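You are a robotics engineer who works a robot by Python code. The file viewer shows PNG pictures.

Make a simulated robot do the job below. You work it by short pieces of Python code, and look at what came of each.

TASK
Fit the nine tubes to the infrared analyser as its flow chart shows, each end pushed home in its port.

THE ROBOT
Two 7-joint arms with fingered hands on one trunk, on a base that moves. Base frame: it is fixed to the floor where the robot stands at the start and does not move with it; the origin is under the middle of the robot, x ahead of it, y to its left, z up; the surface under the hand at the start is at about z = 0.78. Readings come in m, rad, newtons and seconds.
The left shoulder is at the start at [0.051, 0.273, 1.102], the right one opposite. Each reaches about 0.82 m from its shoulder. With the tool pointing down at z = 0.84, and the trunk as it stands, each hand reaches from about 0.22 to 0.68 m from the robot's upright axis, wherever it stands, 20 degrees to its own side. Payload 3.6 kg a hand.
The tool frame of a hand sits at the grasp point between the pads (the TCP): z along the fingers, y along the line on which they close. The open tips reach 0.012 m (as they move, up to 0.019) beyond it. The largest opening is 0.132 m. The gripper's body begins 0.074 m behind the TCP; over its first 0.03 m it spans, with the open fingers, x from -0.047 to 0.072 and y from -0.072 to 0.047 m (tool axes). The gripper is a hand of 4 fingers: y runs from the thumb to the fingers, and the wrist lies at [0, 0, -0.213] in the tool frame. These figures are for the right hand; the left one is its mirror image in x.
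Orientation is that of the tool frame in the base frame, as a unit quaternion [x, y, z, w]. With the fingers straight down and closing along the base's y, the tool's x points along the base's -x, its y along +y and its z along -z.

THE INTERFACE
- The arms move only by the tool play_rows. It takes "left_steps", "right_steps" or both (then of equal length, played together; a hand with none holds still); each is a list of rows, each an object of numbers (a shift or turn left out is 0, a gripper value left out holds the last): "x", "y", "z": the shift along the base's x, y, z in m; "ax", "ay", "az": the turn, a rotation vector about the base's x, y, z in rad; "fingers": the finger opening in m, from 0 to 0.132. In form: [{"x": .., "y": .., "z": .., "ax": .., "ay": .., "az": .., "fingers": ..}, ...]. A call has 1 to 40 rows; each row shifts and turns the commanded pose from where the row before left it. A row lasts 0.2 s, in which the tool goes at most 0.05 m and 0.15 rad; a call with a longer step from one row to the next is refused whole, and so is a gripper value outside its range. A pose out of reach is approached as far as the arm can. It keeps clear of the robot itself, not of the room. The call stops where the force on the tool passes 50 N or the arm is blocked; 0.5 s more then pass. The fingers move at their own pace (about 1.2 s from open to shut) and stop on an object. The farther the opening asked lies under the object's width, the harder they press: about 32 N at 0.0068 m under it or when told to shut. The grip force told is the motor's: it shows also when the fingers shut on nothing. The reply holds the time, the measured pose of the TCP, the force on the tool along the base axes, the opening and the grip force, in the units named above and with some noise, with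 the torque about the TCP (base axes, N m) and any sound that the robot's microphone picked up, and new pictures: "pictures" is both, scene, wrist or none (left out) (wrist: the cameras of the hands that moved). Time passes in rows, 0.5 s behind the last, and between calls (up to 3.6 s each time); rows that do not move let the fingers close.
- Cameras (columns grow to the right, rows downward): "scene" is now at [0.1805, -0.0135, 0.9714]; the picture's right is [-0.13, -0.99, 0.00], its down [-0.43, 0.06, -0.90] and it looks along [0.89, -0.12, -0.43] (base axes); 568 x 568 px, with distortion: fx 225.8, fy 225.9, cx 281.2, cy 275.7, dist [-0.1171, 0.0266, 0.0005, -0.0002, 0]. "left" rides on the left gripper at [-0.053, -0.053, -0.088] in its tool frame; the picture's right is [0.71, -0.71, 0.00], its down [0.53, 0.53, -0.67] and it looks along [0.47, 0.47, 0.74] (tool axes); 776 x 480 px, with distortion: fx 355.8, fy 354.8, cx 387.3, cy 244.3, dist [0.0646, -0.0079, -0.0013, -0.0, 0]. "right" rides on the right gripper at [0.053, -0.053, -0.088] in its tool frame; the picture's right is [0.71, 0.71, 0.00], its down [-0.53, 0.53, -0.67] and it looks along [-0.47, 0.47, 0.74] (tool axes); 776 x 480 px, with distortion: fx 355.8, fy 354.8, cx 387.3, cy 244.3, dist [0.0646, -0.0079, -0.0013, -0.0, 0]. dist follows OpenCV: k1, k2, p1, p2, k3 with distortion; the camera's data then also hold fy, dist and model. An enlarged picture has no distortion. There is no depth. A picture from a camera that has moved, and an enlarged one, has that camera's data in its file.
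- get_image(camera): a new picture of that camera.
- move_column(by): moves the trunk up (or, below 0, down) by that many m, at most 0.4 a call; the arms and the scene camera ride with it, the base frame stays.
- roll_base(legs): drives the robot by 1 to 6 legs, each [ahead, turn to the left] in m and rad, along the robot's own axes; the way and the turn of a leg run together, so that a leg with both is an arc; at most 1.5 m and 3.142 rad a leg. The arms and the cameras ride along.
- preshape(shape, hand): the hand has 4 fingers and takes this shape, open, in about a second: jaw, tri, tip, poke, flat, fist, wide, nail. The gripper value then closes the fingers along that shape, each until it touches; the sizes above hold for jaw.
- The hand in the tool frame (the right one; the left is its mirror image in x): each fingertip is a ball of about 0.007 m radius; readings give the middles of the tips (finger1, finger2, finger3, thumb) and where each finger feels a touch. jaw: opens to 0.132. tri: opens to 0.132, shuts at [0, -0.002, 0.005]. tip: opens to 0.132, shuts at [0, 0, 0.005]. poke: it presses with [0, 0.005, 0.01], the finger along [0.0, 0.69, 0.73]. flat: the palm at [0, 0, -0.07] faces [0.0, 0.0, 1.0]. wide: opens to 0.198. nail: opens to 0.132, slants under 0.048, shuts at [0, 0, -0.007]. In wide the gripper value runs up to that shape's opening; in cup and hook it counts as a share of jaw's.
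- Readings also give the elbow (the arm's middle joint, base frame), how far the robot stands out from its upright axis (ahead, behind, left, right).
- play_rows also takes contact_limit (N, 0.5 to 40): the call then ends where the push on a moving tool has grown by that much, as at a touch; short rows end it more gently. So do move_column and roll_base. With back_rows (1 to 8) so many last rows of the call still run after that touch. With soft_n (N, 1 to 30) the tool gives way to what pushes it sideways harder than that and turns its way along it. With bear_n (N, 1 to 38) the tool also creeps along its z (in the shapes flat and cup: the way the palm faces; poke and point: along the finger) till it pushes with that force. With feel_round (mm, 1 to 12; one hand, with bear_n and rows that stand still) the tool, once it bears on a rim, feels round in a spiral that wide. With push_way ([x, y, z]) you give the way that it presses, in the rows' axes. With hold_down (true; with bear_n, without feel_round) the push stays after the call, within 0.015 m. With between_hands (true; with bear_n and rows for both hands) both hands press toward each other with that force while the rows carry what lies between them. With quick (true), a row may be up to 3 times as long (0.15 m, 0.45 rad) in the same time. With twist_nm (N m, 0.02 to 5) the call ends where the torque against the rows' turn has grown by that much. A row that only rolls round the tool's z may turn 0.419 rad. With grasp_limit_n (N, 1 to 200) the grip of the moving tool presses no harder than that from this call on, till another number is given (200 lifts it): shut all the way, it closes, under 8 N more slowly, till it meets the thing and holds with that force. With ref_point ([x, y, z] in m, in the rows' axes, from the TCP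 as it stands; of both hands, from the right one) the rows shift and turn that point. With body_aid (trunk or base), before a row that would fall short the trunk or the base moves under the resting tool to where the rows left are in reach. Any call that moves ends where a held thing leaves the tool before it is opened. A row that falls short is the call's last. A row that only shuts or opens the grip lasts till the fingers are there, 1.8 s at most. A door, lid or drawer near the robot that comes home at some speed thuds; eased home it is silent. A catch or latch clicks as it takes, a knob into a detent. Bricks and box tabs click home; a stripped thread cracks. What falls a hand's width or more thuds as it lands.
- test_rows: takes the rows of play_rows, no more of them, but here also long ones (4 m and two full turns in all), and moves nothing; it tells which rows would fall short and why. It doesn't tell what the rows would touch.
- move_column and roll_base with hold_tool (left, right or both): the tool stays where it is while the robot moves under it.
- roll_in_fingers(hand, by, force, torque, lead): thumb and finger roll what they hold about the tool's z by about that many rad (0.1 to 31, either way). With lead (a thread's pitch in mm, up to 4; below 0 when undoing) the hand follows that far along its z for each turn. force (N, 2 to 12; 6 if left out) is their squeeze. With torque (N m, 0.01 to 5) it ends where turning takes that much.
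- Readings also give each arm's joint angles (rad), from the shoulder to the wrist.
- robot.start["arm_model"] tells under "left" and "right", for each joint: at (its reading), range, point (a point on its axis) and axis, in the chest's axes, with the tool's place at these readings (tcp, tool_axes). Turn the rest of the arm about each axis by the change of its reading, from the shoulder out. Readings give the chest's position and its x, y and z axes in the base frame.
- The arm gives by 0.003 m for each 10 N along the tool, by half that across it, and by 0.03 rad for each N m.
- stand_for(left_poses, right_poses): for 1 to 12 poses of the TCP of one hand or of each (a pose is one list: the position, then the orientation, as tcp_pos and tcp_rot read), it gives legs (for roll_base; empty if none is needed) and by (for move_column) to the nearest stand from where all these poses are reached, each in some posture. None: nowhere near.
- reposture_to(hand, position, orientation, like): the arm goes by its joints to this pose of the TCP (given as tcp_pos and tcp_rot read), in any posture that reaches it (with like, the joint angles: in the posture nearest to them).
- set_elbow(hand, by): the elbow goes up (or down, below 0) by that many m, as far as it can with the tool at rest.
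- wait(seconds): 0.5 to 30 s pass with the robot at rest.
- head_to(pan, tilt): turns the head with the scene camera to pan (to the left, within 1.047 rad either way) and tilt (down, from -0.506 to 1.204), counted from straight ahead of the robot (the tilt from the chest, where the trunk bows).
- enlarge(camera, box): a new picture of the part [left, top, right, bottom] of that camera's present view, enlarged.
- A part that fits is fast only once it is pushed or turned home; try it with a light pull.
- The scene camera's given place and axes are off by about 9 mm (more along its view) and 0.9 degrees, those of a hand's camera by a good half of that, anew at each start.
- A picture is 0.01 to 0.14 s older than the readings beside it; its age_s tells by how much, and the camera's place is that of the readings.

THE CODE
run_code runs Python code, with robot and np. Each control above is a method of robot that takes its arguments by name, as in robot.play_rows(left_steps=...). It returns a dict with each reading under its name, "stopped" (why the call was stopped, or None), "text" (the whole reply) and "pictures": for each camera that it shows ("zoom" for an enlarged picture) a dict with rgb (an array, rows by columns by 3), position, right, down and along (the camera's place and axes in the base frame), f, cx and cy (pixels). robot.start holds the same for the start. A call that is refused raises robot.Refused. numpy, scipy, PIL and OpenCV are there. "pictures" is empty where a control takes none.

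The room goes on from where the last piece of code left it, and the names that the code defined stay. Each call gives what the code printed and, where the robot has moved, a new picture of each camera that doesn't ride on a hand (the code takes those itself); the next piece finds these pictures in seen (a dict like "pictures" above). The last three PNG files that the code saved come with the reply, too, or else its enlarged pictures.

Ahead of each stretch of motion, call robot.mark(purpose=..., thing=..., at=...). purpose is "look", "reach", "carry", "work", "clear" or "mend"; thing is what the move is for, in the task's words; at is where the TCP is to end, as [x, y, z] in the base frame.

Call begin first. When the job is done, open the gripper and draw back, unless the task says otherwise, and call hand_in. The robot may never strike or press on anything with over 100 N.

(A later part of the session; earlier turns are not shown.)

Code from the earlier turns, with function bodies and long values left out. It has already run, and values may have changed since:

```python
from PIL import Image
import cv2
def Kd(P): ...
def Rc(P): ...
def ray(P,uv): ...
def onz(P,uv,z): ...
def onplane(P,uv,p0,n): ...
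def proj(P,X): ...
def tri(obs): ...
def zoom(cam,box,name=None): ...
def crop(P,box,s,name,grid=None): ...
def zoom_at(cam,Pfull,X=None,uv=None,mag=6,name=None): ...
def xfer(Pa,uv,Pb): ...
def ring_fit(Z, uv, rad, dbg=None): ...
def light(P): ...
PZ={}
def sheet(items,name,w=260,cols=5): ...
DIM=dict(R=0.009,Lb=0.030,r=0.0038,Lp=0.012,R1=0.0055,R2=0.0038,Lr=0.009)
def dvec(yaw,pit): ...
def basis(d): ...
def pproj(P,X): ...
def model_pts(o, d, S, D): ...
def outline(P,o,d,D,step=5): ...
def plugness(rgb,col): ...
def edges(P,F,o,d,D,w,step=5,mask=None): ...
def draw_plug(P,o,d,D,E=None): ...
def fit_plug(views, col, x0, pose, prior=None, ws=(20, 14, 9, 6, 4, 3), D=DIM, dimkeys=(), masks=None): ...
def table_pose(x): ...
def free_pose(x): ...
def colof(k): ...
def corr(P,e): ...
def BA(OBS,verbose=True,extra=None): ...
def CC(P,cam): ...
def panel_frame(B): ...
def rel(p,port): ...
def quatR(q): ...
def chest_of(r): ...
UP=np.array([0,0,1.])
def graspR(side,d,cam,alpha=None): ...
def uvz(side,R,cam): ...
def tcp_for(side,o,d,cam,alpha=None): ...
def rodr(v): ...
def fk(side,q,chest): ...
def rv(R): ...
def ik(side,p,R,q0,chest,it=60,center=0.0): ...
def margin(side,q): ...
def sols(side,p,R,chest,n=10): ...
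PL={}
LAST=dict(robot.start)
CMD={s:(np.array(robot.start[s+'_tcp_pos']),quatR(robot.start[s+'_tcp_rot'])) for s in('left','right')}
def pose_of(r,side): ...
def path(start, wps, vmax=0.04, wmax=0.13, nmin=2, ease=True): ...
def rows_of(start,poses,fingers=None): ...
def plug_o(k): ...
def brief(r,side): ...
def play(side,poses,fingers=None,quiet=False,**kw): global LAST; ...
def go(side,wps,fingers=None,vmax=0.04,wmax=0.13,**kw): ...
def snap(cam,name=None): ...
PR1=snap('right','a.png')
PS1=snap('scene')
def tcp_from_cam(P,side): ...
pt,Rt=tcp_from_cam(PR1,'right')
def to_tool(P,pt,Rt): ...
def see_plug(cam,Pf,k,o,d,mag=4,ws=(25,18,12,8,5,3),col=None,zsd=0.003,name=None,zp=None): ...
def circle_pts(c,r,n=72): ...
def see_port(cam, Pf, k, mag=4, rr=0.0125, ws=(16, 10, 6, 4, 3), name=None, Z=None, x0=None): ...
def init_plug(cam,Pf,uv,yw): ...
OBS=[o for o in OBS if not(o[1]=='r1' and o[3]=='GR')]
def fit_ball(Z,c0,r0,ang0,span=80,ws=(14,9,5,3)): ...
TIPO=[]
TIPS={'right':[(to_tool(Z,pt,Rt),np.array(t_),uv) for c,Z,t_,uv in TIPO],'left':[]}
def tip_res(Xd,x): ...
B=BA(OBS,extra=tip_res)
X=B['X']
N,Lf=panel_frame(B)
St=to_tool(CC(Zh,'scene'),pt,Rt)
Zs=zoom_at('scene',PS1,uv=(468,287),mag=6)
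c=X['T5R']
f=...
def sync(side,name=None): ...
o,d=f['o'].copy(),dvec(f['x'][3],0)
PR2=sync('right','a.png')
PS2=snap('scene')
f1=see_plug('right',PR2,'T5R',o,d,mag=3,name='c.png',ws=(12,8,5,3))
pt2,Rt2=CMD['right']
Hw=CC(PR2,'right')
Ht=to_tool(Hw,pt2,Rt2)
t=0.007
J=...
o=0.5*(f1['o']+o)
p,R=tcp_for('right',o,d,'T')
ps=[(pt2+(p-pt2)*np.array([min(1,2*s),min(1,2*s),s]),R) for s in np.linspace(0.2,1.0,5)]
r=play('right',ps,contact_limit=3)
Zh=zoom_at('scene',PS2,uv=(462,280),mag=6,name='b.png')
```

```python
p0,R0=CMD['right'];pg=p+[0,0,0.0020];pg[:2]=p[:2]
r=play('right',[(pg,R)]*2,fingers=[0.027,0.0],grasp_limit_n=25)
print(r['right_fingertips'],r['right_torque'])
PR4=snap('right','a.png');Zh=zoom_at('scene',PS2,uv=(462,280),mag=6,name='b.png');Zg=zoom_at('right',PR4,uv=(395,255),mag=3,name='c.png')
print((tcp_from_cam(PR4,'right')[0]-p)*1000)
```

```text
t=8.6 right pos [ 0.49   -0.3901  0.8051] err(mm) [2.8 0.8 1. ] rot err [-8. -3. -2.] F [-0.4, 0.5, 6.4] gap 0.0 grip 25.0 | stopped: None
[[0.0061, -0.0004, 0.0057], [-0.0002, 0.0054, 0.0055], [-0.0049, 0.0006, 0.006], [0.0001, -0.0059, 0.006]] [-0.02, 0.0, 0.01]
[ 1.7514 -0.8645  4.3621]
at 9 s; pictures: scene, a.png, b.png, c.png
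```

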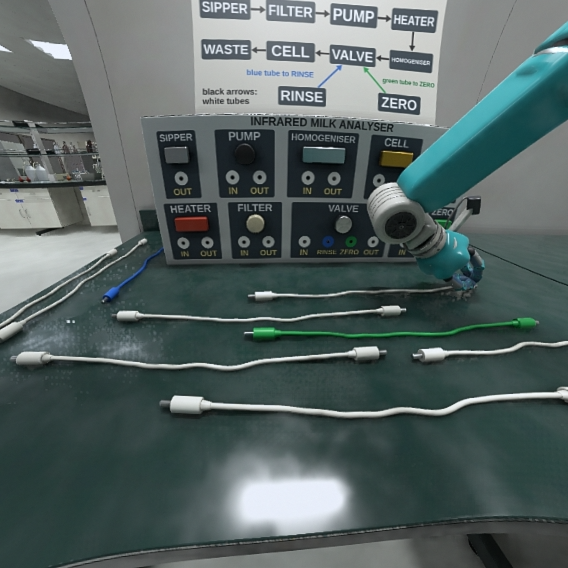

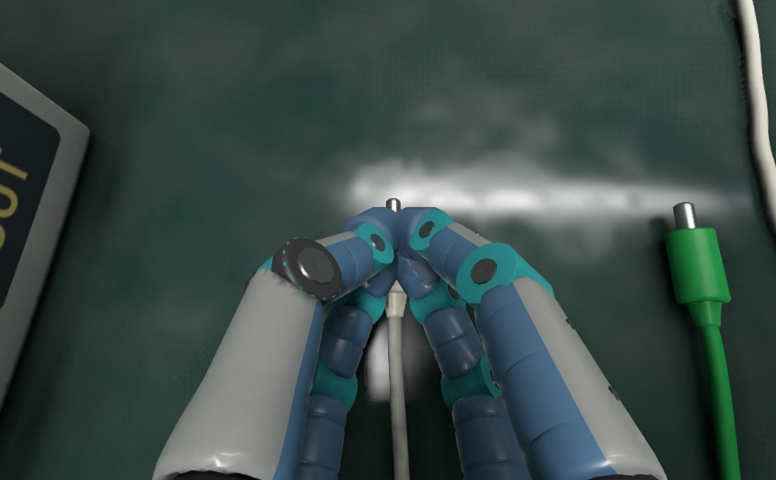

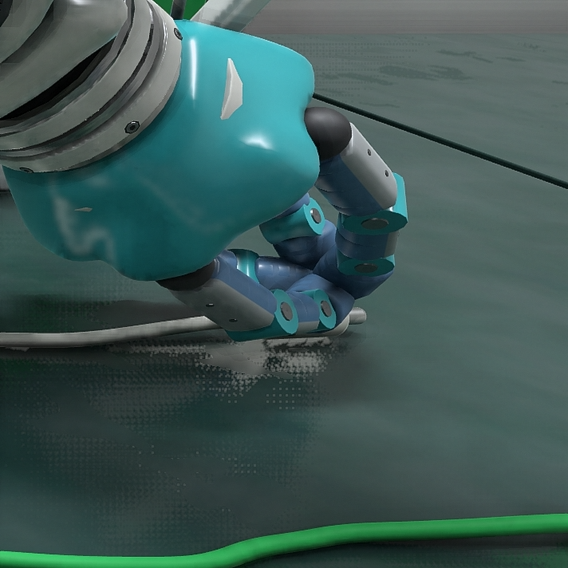

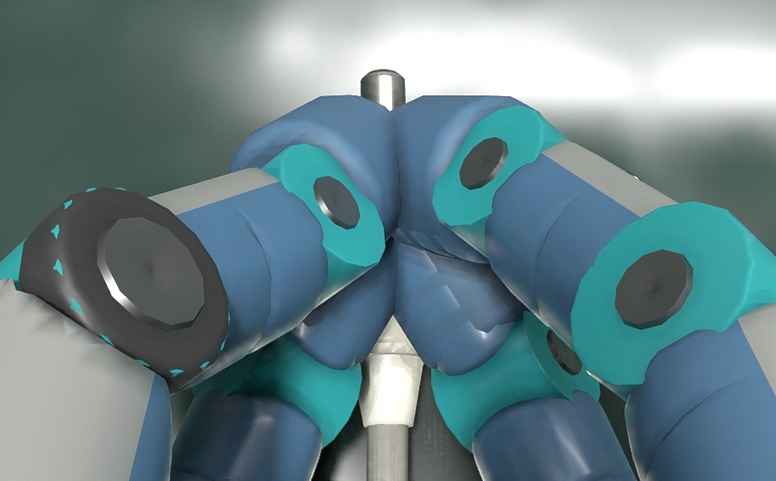

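```python
robot.mark(purpose='mend',thing='white tube, end for V_OUT'.replace('V_OUT','VALVE OUT'),at=p.tolist())
r=play('right',[(p+[0,0,0.005],R),(p+[0,0,0.005],R),(p+[0,0,0.005],R)],fingers=0.036,grasp_limit_n=200)
P=sync('right','a.png')
f1=see_plug('right',P,'T5R',o,d,mag=3,ws=(14,8,5,3))
o2,d2=f1['o'].copy(),dvec(f1['x'][3],0);o2[2]=0.7867
p,R=tcp_for('right',o2,d2,'T')
r=play('right',[(p+[0,0,0.003],R),(p+[0,0,0.0015],R),(p+[0,0,0.0015],R)],fingers=[0.036,0.031,0.026])
print(r['right_fingertips'])
P=snap('right');print((tcp_from_cam(P,'right')[0]-p)*1000);Zg=zoom_at('right',P,uv=(395,255),mag=3,name='b.png');Zh=zoom_at('scene',PS2,uv=(462,280),mag=6,name='c.png')
```

```text
t=9.8 right pos [ 0.4887 -0.3914  0.8071] err(mm) [ 1.5 -0.5  0. ] rot err [-4. -1.  1.] F [0.5, 0.5, -0.5] gap 0.0369 grip 0.1 | stopped: None
sync right err(mm) [ 1.  -0.1 -0.1] rot(mrad) [-5. -0. -1.]
T5R o [ 0.4872 -0.4072  0.7854] yaw,pitch [-91.3  -0.1] [0.12] [0.96] moved(mm) [ 0.4 -0.4 -1.3]
t=11.2 right pos [ 0.4889 -0.3912  0.807 ] err(mm) [1.4 0.1 3.4] rot err [ 3. -5. -4.] F [2.5, -0.6, 8.3] gap 0.0275 grip 0.0 | stopped: None
    right_touch: [-, -, [-0.0108, 0.0038, 0.0089], -]
[[0.0186, 0.0003, 0.0053], [-0.0002, 0.0193, 0.0046], [-0.0138, 0.0004, 0.0017], [0.0007, -0.0197, 0.0043]]
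[ 0.0278 -0.1109  3.4942]
at 12 s; pictures: scene, a.png, b.png, c.png
```

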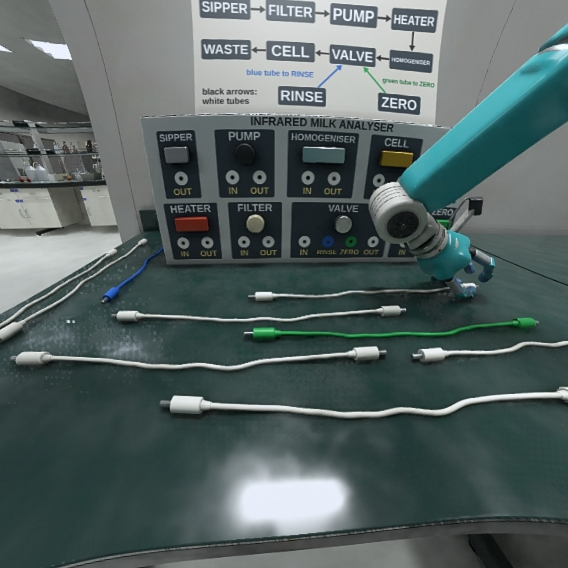

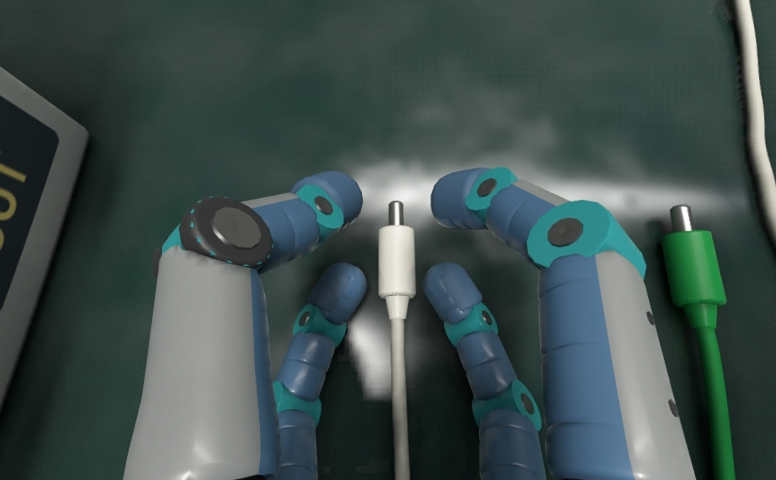

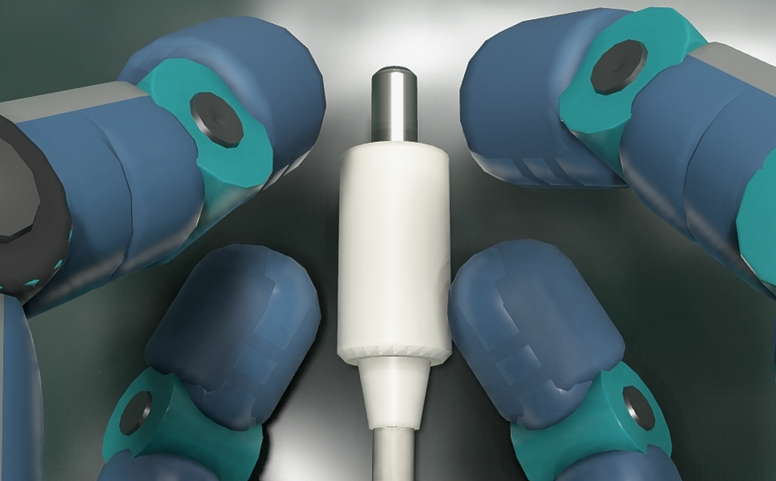

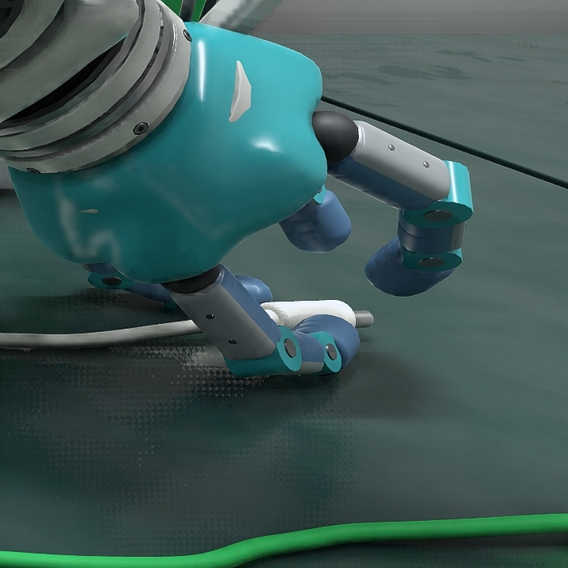

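```python
r=robot.wait(seconds=0.5);LAST=r
print('\n'.join(l for l in r['text'].split('\n') if not l.startswith('left')))
P=snap('right');print((tcp_from_cam(P,'right')[0]-p)*1000,P['age_s']);Zg=zoom_at('right',P,uv=(395,275),mag=3,name='b.png');Zh=zoom_at('scene',PS2,uv=(462,280),mag=6,name='c.png')
```

```text
time: 12.5
right_tcp_pos: [0.4873, -0.3916, 0.8048]
right_tcp_rot: [-0.324, 0.814, -0.443, -0.189]
right_ft_force: [0.7, -0.6, 1.2]
right_mean force: [0.55, 0.16, 2.72]
right_torque: [0.06, -0.08, 0.0]
right_finger_gap: 0.0269
right_gripper_force: 0.2
right_shape: jaw
right_fingertips: [[0.0186, 0.0003, 0.0053], [-0.0002, 0.0208, 0.0054], [-0.0212, 0.0006, 0.0059], [0.0007, -0.0197, 0.0043]]
right_touch: [-, -, [-0.0389, 0.0039, -0.0036], -]
right_joint angles: [1.738, 0.674, -2.224, 1.527, 1.436, -1.62, -1.157]
right_elbow: [0.3561, -0.3558, 1.1305]
trunk travel left (down, up): [-0.349, 0.327]
robot x, y, heading: [-0.0008, 0.0002, 0.0]
stands out: [0.54, 0.25, 0.386, 0.428]
chest position: [0.0144, 0.0005, 1.0706]
chest axes: [[0.9979, 0.0, -0.0642], [0.0, 1.0, -0.0001], [0.0642, 0.0001, 0.9979]]
head pan, tilt: [-0.131, 0.447]
[-0.2125 -0.8     3.2976] 0.013
at 12 s; pictures: scene, b.png, c.png
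```

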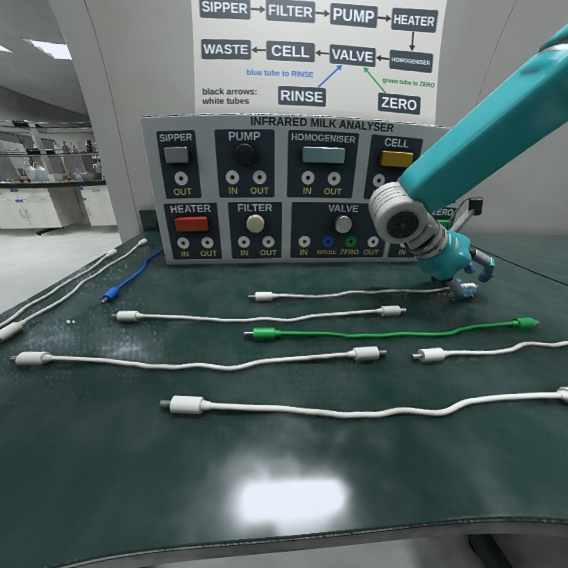

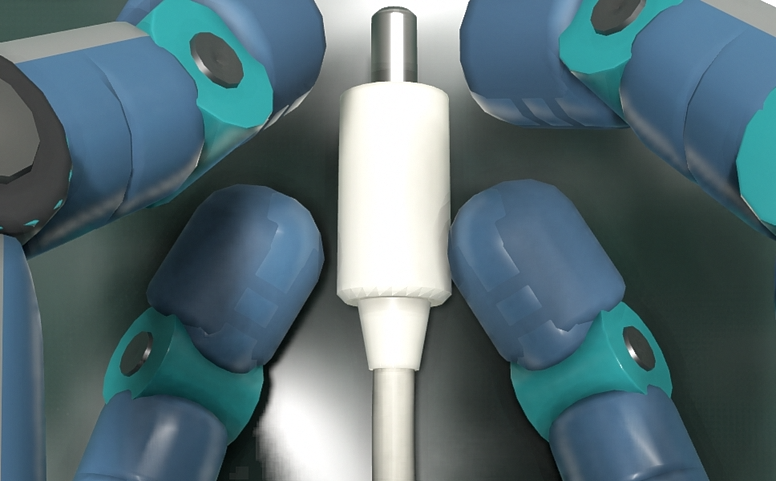

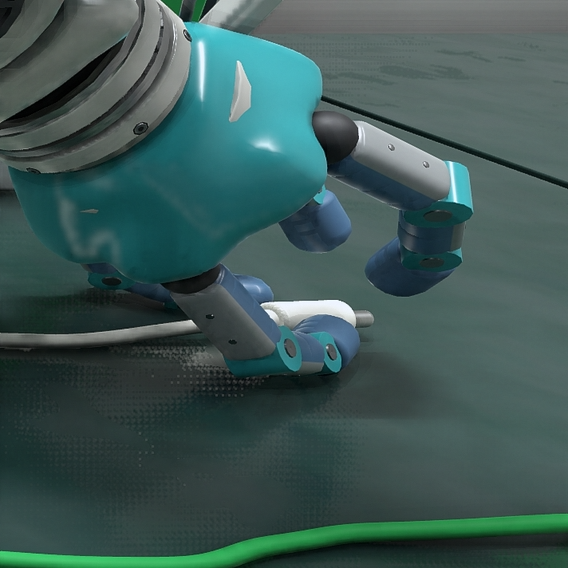

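```python
def state(side,r=None):
    r=r or LAST;print('\n'.join(l for l in r['text'].split('\n') if l.startswith(side) and any(w in l for w in('force','torque','gap','tips','touch'))))
r=play('right',[(p+[0,0,0.002],R)]*3,fingers=0.021,quiet=True);state('right')
P=snap('right');print((tcp_from_cam(P,'right')[0]-p)*1000,P['age_s']);Zg=zoom_at('right',P,uv=(395,255),mag=3,name='b.png');Zh=zoom_at('scene',PS2,uv=(462,280),mag=6,name='c.png')
```

```text
right_ft_force: [0.6, -0.4, 0.9]
right_mean force: [0.17, 0.22, 0.01]
right_torque: [0.0, -0.01, -0.02]
right_finger_gap: 0.0208
right_gripper_force: 0.0
right_fingertips: [[0.0167, -0.0008, 0.0043], [-0.0006, 0.0191, 0.0075], [-0.0182, 0.0001, 0.0064], [-0.0003, -0.0175, 0.0052]]
[-0.9911 -0.2     2.0616] 0.042
at 14 s; pictures: scene, b.png, c.png
```

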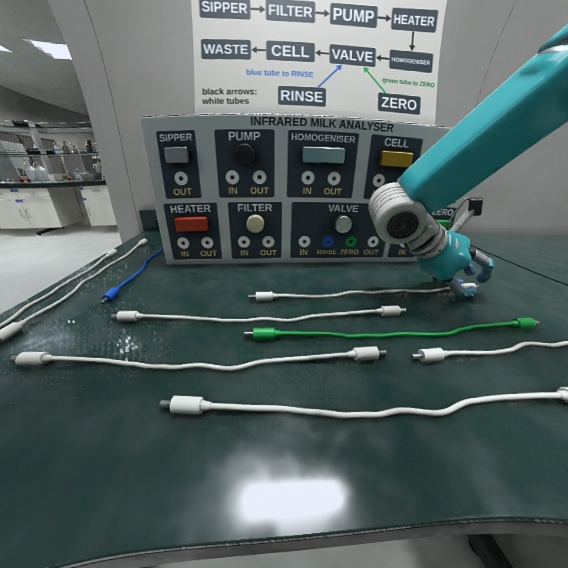

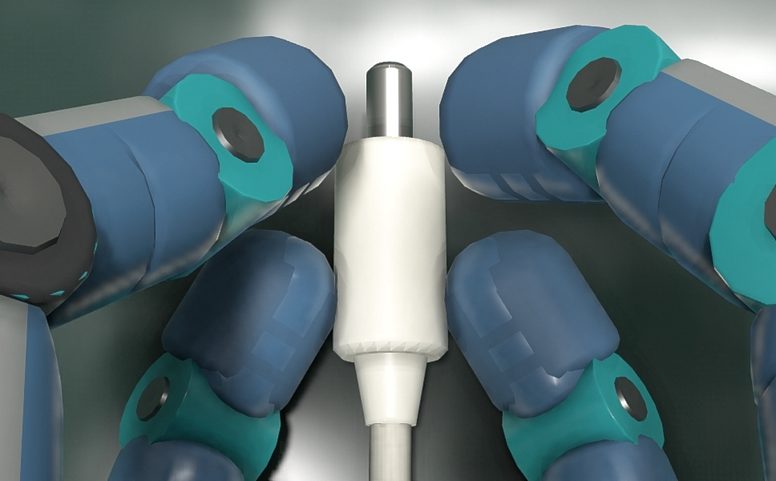

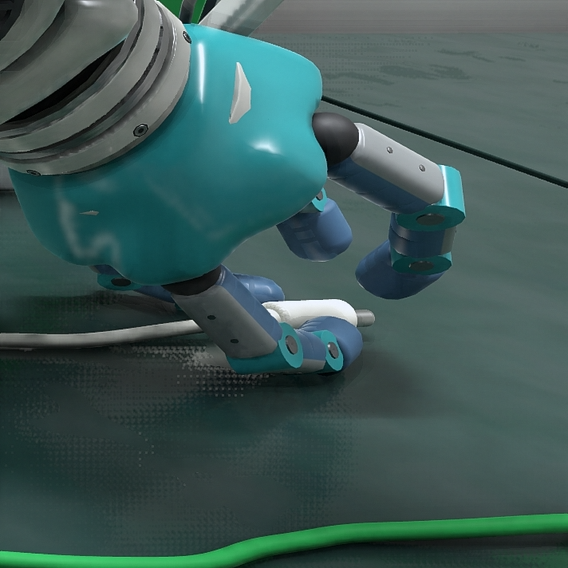

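```python
def inhand(side,cam_pos,o,d,col='w',mag=3,scene=True,ws=(12,8,5,3),names=('b.png','c.png')):
    P=snap(side);pt,Rt=tcp_from_cam(P,side);Pc=CC(P,side)
    Z=zoom_at(side,P,uv=proj(Pc,o-0.008*d),mag=mag);Zc=CC(Z,side);yw=np.arctan2(d[1],d[0]);pit=np.arcsin(d[2])
    f=fit_plug([Zc],col,np.r_[o,yw,pit],free_pose,prior=lambda x:np.r_[(x[:3]-o)/0.01,(x[3]-yw)/0.2,(x[4]-pit)/0.2],ws=ws)
    Image.fromarray(draw_plug(Zc,f['o'],f['d'],DIM,f['Es'][0][1])).save(names[0])
    u,v,z=uvz(side,Rt,cam_pos);q=f['o']-pt
    print('plug o',f['o'],'yaw,pitch',np.degrees(f['x'][3:]).round(1),f['med'],f['inl'],'in hand u,v,z',(np.array([q@u,q@v,q@z])*1000).round(1))
    if scene:
        Ps=snap('scene');Zs=zoom_at('scene',Ps,uv=proj(CC(Ps,'scene'),o-0.02*d+[0,0,0.01]),mag=6);Image.fromarray(draw_plug(CC(Zs,'scene'),f['o'],f['d'],DIM)).save(names[1])
    return f
f=inhand('right','T',o2,d2)
r=play('right',[(p+[0,0,0.002],R)]*3,fingers=0.016,quiet=True);state('right')
f=inhand('right','T',f['o'],f['d'])
```

```text
plug o [ 0.4859 -0.4083  0.7856] yaw,pitch [-91.7   1.1] [0.26] [0.8] in hand u,v,z [-6.7 -0.2 24.1]
right_ft_force: [-0.1, 0.0, -0.1]
right_mean force: [0.04, 0.29, -0.08]
right_torque: [0.03, 0.02, 0.01]
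right_finger_gap: 0.0183
right_gripper_force: 12.3
right_fingertips: [[0.0028, 0.0002, -0.001], [0.0001, 0.0148, 0.005], [-0.0134, -0.0003, 0.0048], [-0.0003, -0.0078, 0.0012]]
right_touch: [-, [-0.0022, 0.0126, 0.0058], [-0.0118, 0.0027, 0.0065], -]
plug o [ 0.4858 -0.4083  0.7897] yaw,pitch [-92.1   4.9] [0.23] [0.8] in hand u,v,z [-3.2 -0.3 21.8]
at 15 s; pictures: scene, b.png, c.png
```

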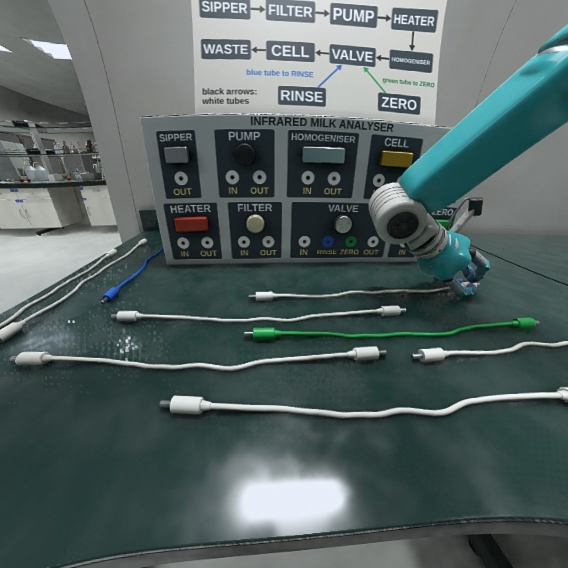

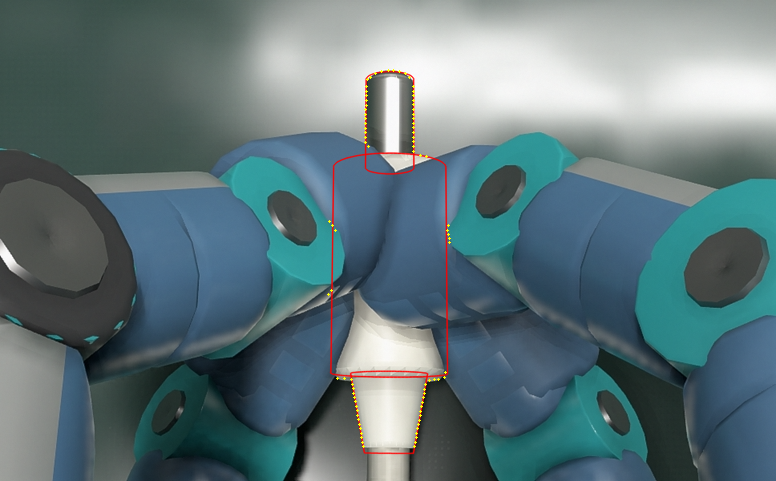

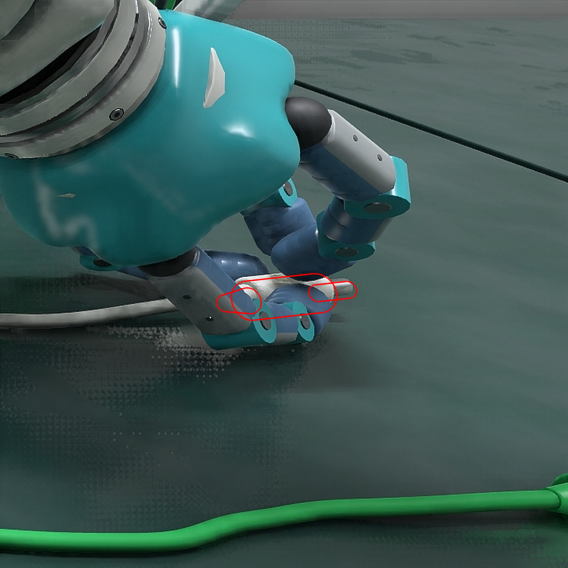

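```python
robot.mark(purpose='carry',thing='white tube, end for VALVE OUT',at=tcp_for('right',X['V_OUT'],N,'T')[0].tolist())
p0,R0=CMD['right']
r=play('right',[(p0+[0,0,h],R0) for h in (0.005,0.015,0.028,0.038,0.042)],quiet=True);state('right')
f=inhand('right','T',f['o']+[0,0,0.042],f['d'])
```

```text
right_ft_force: [-0.1, 0.5, -0.4]
right_torque: [-0.03, -0.01, -0.03]
right_finger_gap: 0.0165
right_gripper_force: 0.1
right_fingertips: [[0.015, -0.0003, 0.0047], [0.0004, 0.0159, 0.0057], [-0.0177, 0.0001, 0.0052], [-0.0002, -0.0147, 0.0052]]
right_touch: [-, [-0.004, 0.0134, 0.0063], [-0.0133, 0.0041, 0.006], -]
plug o [ 0.4872 -0.4094  0.8308] yaw,pitch [-90.3  12.4] [0.36] [0.81] in hand u,v,z [-3.7  0.4 21.5]
at 17 s; pictures: scene, b.png, c.png
```

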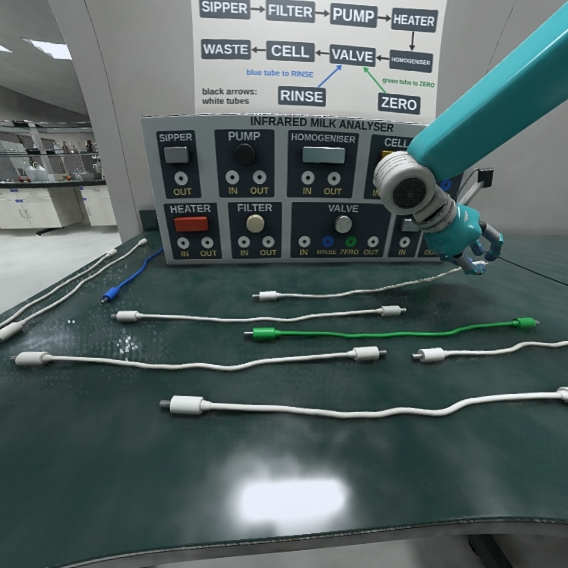

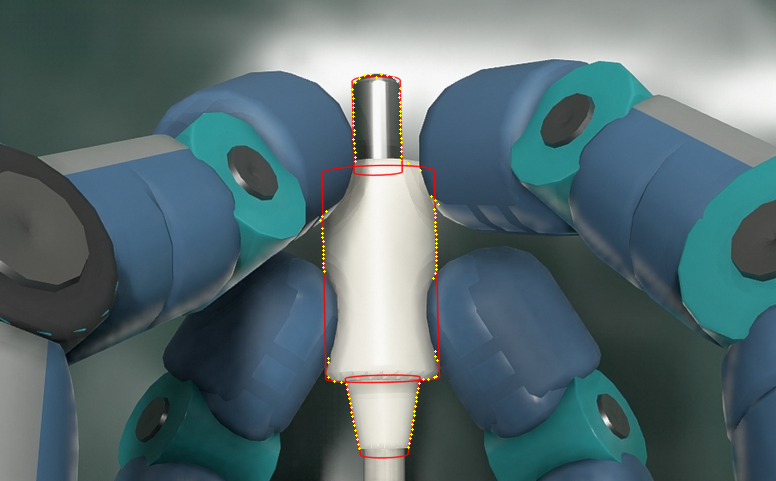

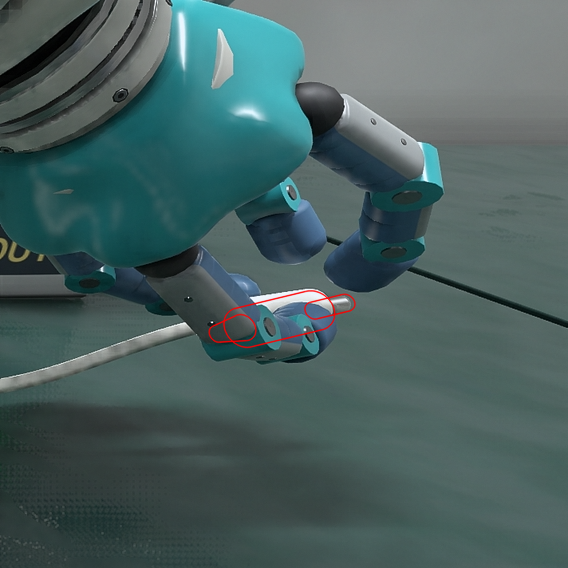

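```python
r=play('right',[CMD['right']],fingers=0.0,grasp_limit_n=5,quiet=True);state('right');print(r['time'],r['stopped'])
f=inhand('right','T',f['o'],f['d'])
```

```text
right_ft_force: [0.1, 0.3, 0.5]
right_mean force: [0.01, 0.09, -0.05]
right_torque: [-0.02, 0.0, 0.04]
right_finger_gap: 0.0054
right_gripper_force: 4.5
right_fingertips: [[0.006, -0.0007, 0.005], [-0.0004, 0.0144, 0.0049], [-0.0148, -0.0006, 0.0063], [-0.0001, -0.006, 0.0052]]
right_touch: [-, [-0.0043, 0.012, 0.006], [-0.0124, 0.0037, 0.0067], -]
18.1 None
plug o [ 0.4875 -0.4088  0.8347] yaw,pitch [-90.7  17.4] [0.38] [0.87] in hand u,v,z [-1.1  0.4 20.3]
at 18 s; pictures: scene, b.png, c.png
```

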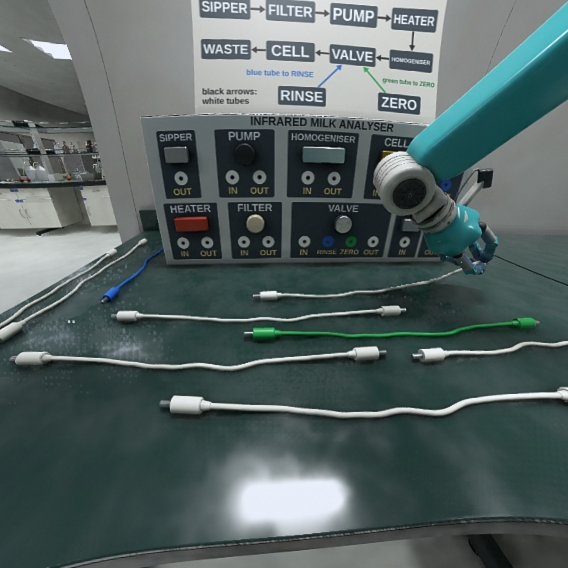

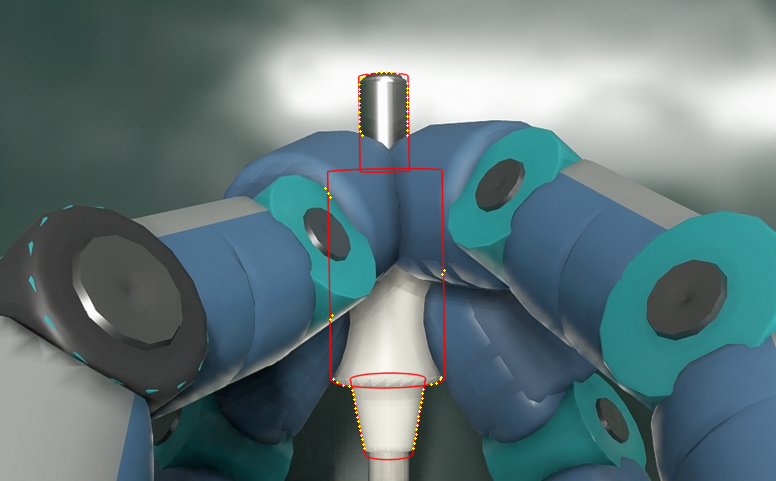

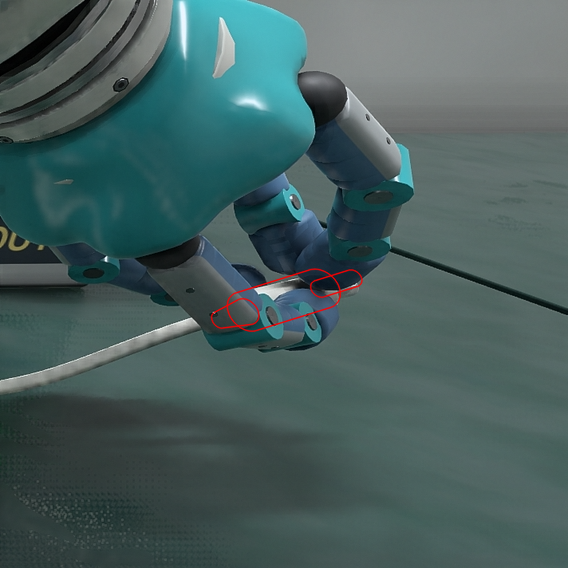

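```python
DIM.update(cp=0.0007,cb=0.0008,cf=0.0002)
def rings(D):
    return [np.array([[0,D['R']-D['cf']],[-D['cf'],D['R']],[-D['Lb']+D['cb'],D['R']],[-D['Lb'],D['R']-D['cb']]]),
            np.array([[0,D['r']],[D['Lp']-D['cp'],D['r']],[D['Lp'],D['r']-D['cp']]]),
            np.array([[-D['Lb'],D['R1']],[-D['Lb']-D['Lr'],D['R2']]])]
def model_pts(o,d,S,D):
    a,b=basis(d);s=np.zeros(len(S));r=np.zeros(len(S))
    for part,G in enumerate(rings(D)):
        m=S[:,0]==part;i=np.arange(len(G));s[m]=np.interp(S[m,1],i,G[:,0]);r[m]=np.interp(S[m,1],i,G[:,1])
    phi=S[:,2];return o+np.outer(s,d)+np.outer(r*np.cos(phi),a)+np.outer(r*np.sin(phi),b)
def outline(P,o,d,D,step=5):
    ph=np.linspace(0,2*np.pi,120,endpoint=False);H=[]
    for part,G in enumerate(rings(D)):
        S=np.array([[part,t,p] for t in range(len(G)) for p in ph]);uv=pproj(P,model_pts(o,d,S,D))
        idx=cv2.convexHull(uv.astype(np.float32),returnPoints=False)[:,0];H.append((S[idx],uv[idx]))
    out=[];H32=[h[1].astype(np.float32) for h in H]
    for part,(S,uv) in enumerate(H):
        c=uv.mean(0);acc=step
        for i in range(len(uv)):
            j=(i+1)%len(uv);e=uv[j]-uv[i];L=np.linalg.norm(e)
            if L<1e-6: continue
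            n=np.array([e[1],-e[0]])/L
            if n@(uv[i]-c)<0:n=-n
            side=S[i,1]!=S[j,1]
            if side and L>step: fr=np.linspace(0.08,0.92,max(2,int(L/step))) if L>2*step else [0.5]
            else:
                acc+=L
                if acc<step*(0.6 if part==1 else 1): continue
                acc=0;fr=[0.]
                if part==2 or (part==1 and S[i,1]==0): continue
            dphi=(S[j,2]-S[i,2]+np.pi)%(2*np.pi)-np.pi
            for f in fr:
                p=uv[i]+f*e
                if any(cv2.pointPolygonTest(H32[q],(float(p[0]),float(p[1])),True)>-2 for q in range(3) if q!=part): continue
                out.append([part,S[i,1]+f*(S[j,1]-S[i,1]),S[i,2]+f*dphi,n[0],n[1],side])
    return np.array(out),H
def finger_mask(rgb,col='w',dil=3):
    im=cv2.GaussianBlur(rgb.astype(np.float32),(0,0),1.2);r,g,b=im[...,0],im[...,1],im[...,2];s=im.sum(2)+15
    blue=((b-g)/s>0.035)&((b-r)/s>0.08);teal=((g-r)/s>0.17)&((b-r)/s>0.16)&(np.abs(g-b)/s<0.06)
    if col=='b': blue&=((b-g)/s<0.15)
    m=cv2.morphologyEx((blue|teal).astype(np.uint8),cv2.MORPH_OPEN,np.ones((5,5),np.uint8))
    return cv2.dilate(m,np.ones((2*dil+1,2*dil+1),np.uint8))>0
# calibrate the model on unobstructed views
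Za=CC(f1['Z'],'right')
ff=fit_plug([Za],'w',np.r_[f1['o'],f1['x'][3],0],free_pose,prior=lambda x:np.array([(x[2]-0.7863)/0.0001,x[4]/0.002]),dimkeys=('R','Lb','r','Lp','R1','R2','cp','cb'),ws=(8,5,3,3,2))
print(ff['x'][:5],{k:round(v*1000,2) for k,v in ff['D'].items()},ff['med'],ff['inl'])
im=draw_plug(Za,ff['o'],ff['d'],ff['D'],ff['Es'][0][1])
Zb=CC(PZ[('s','T1L')],'scene');c=X['T1L'];dd=dvec(PL['T1L'][1],0)
fb=fit_plug([Zb],'w',np.r_[c+0.0127*dd,PL['T1L'][1],0],free_pose,prior=lambda x:np.array([(x[2]-0.7866)/0.0001,x[4]/0.002]),dimkeys=('R','Lb','r','Lp','R1','R2','cp','cb'),ws=(8,5,3,3,2))
print(fb['x'][:5],{k:round(v*1000,2) for k,v in fb['D'].items()},fb['med'],fb['inl'])
P=snap('right');Z=zoom_at('right',P,uv=(395,255),mag=3);Ps=snap('scene');Zs=zoom_at('scene',Ps,uv=(470,268),mag=6)
m1=Z['rgb'].copy();m1[finger_mask(Z['rgb'])]//=3;m2=Zs['rgb'].copy();m2[finger_mask(Zs['rgb'],dil=1)]//=3
sheet([('',im),('',draw_plug(Zb,fb['o'],fb['d'],fb['D'],fb['Es'][0][1])),('',m1),('',m2)],'a.png',w=640,cols=2)
```

```text
[ 0.4872 -0.407   0.7863 -1.5937  0.    ] {'R': np.float64(6.94), 'Lb': np.float64(26.01), 'r': np.float64(2.98), 'Lp': np.float64(11.87), 'R1': np.float64(4.45), 'R2': np.float64(2.68), 'Lr': 9.3, 'cp': np.float64(0.87), 'cb': np.float64(1.02), 'cf': 0.2} [0.06] [1.0]
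[0.3232 0.069  0.7866 1.4556 0.    ] {'R': np.float64(6.94), 'Lb': np.float64(26.1), 'r': np.float64(2.96), 'Lp': np.float64(10.98), 'R1': np.float64(4.49), 'R2': np.float64(2.7), 'Lr': 9.3, 'cp': np.float64(-0.09), 'cb': np.float64(1.08), 'cf': 0.2} [0.06] [0.98]
at 18 s; pictures: a.png
```

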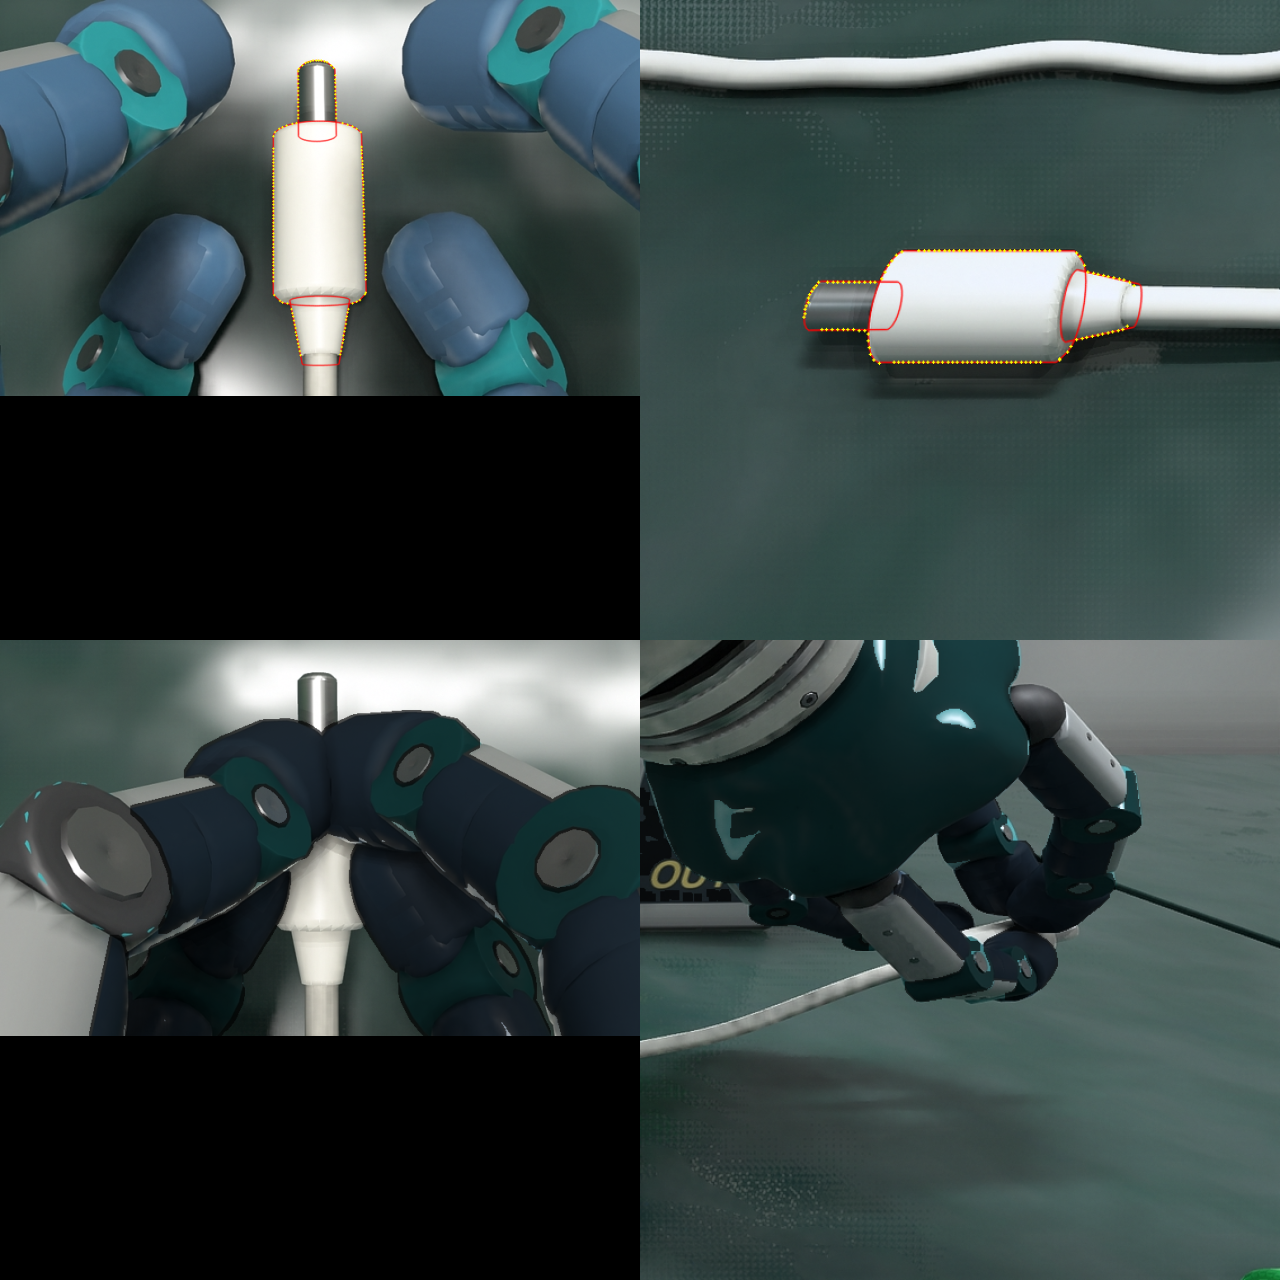

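```python
DIM.update(R=0.00696,Lb=0.026,r=0.00298,Lp=0.012,R1=0.00448,R2=0.0029,Lr=0.008,cp=0.001,cb=0.001,cf=0.0001)
HELD={}
def measure(side,campos,o,d,col='w',cams=None,ws=(14,9,6,4,3,2),sd=0.004,sa=0.12,name='a.png',mags=None):
    cams=cams or [side,'scene'];Zs=[];Ms=[];Pf={}
    for c in cams:
        Pf[c]=snap(c);mag=(mags or {}).get(c,4 if c==side else 6)
        Z=zoom_at(c,Pf[c],uv=proj(CC(Pf[c],c),o-0.011*d),mag=mag);Zs.append(CC(Z,c));Ms.append(finger_mask(Z['rgb'],col,3 if c==side else 1))
    pt,Rt=tcp_from_cam(Pf[side] if side in Pf else snap(side),side);yw=np.arctan2(d[1],d[0]);pit=np.arcsin(d[2])
    f=fit_plug(Zs,col,np.r_[o,yw,pit],free_pose,prior=lambda x:np.r_[(x[:3]-o)/sd,(x[3]-yw)/sa,(x[4]-pit)/sa],ws=ws,masks=Ms)
    u,v,z=uvz(side,Rt,campos);q=f['o']-pt;M=np.stack([u,v,z],1);dh=f['d']@M
    f.update(pt=pt,Rt=Rt,oh=q@Rt,dh=f['d']@Rt,alpha=np.arctan2(dh[0],dh[2]),Zs=Zs,Pf=Pf,tip=f['o']+DIM['Lp']*f['d'])
    print('plug o',f['o'],'yaw,pitch',np.degrees(f['x'][3:]).round(1),'n',[len(e[0]) for e in f['Es']],f['med'],f['inl'],'| in hand u,v,z',(q@M*1000).round(1),'alpha',np.degrees(f['alpha']).round(1),'yaw',np.degrees(np.arcsin(dh[1])).round(1))
    ims=[]
    for c,Z,E in zip(cams,Zs,f['Es']):
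        im=draw_plug(Z,f['o'],f['d'],DIM,E[1])
        if c!=side:
            uv=pproj(Z,f['o']-0.008*f['d'])[0].astype(int);im=np.pad(im,((120,120),(120,120),(0,0)))[uv[1]:uv[1]+240,uv[0]:uv[0]+240] if 0<=uv[0]<im.shape[1] and 0<=uv[1]<im.shape[0] else im
            im=cv2.resize(im,(481,481),interpolation=cv2.INTER_CUBIC)
        ims.append(im)
    if name: Image.fromarray(np.hstack(ims)).save(name)
    return f
o_,d_=f['o']+[0,0,-0.003],dvec(f['x'][3],np.radians(12))
h=measure('right','T',o_,d_,name='a.png')
h1=measure('right','T',h['o'],h['d'],cams=['right'],name=None)
```

```text
plug o [ 0.4875 -0.4094  0.8325] yaw,pitch [-90.8  10.5] n [69, 10] [0.2, 0.57] [1.0, 0.9] | in hand u,v,z [-2.7  0.4 22. ] alpha 42.7 yaw 0.7
plug o [ 0.4875 -0.4093  0.8334] yaw,pitch [-90.8  11.3] n [66] [0.12] [1.0] | in hand u,v,z [-1.9  0.4 21.4] alpha 43.6 yaw 0.7
at 18 s; pictures: a.png
```

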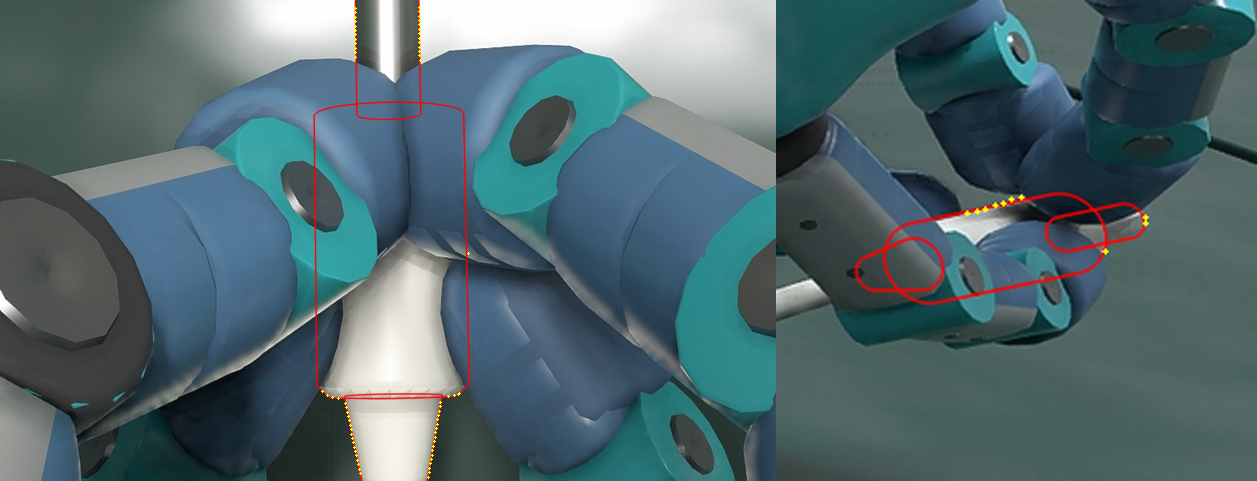

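```python
Ps=snap('scene');Zs=zoom_at('scene',Ps,uv=(470,215),mag=5);Zc=CC(Zs,'scene');im=Zs['rgb'].copy()
pt,Rt=h['pt'],h['Rt'];u,v,z=uvz('right',Rt,'T')
for uu in (0.06,0.07,0.08,0.09,0.10,0.11):
    q=pproj(Zc,np.array([pt+uu*u+zz*z for zz in (-0.13,-0.06)]));cv2.line(im,tuple(int(a) for a in q[0]),tuple(int(a) for a in q[1]),(255,255,0),1);cv2.putText(im,str(uu),tuple(int(a) for a in q[1]),0,0.35,(255,0,0),1)
for zz in (-0.13,-0.12,-0.11,-0.10,-0.09,-0.08,-0.07,-0.06):
    q=pproj(Zc,np.array([pt+uu*u+zz*z for uu in (0.06,0.11)]));cv2.line(im,tuple(int(a) for a in q[0]),tuple(int(a) for a in q[1]),(255,255,0),1);cv2.putText(im,str(zz),tuple(int(a) for a in q[1]),0,0.35,(255,0,0),1)
Image.fromarray(im).resize((1000,1000),Image.LANCZOS).save('a.png')
```

```text
at 18 s; pictures: a.png
```

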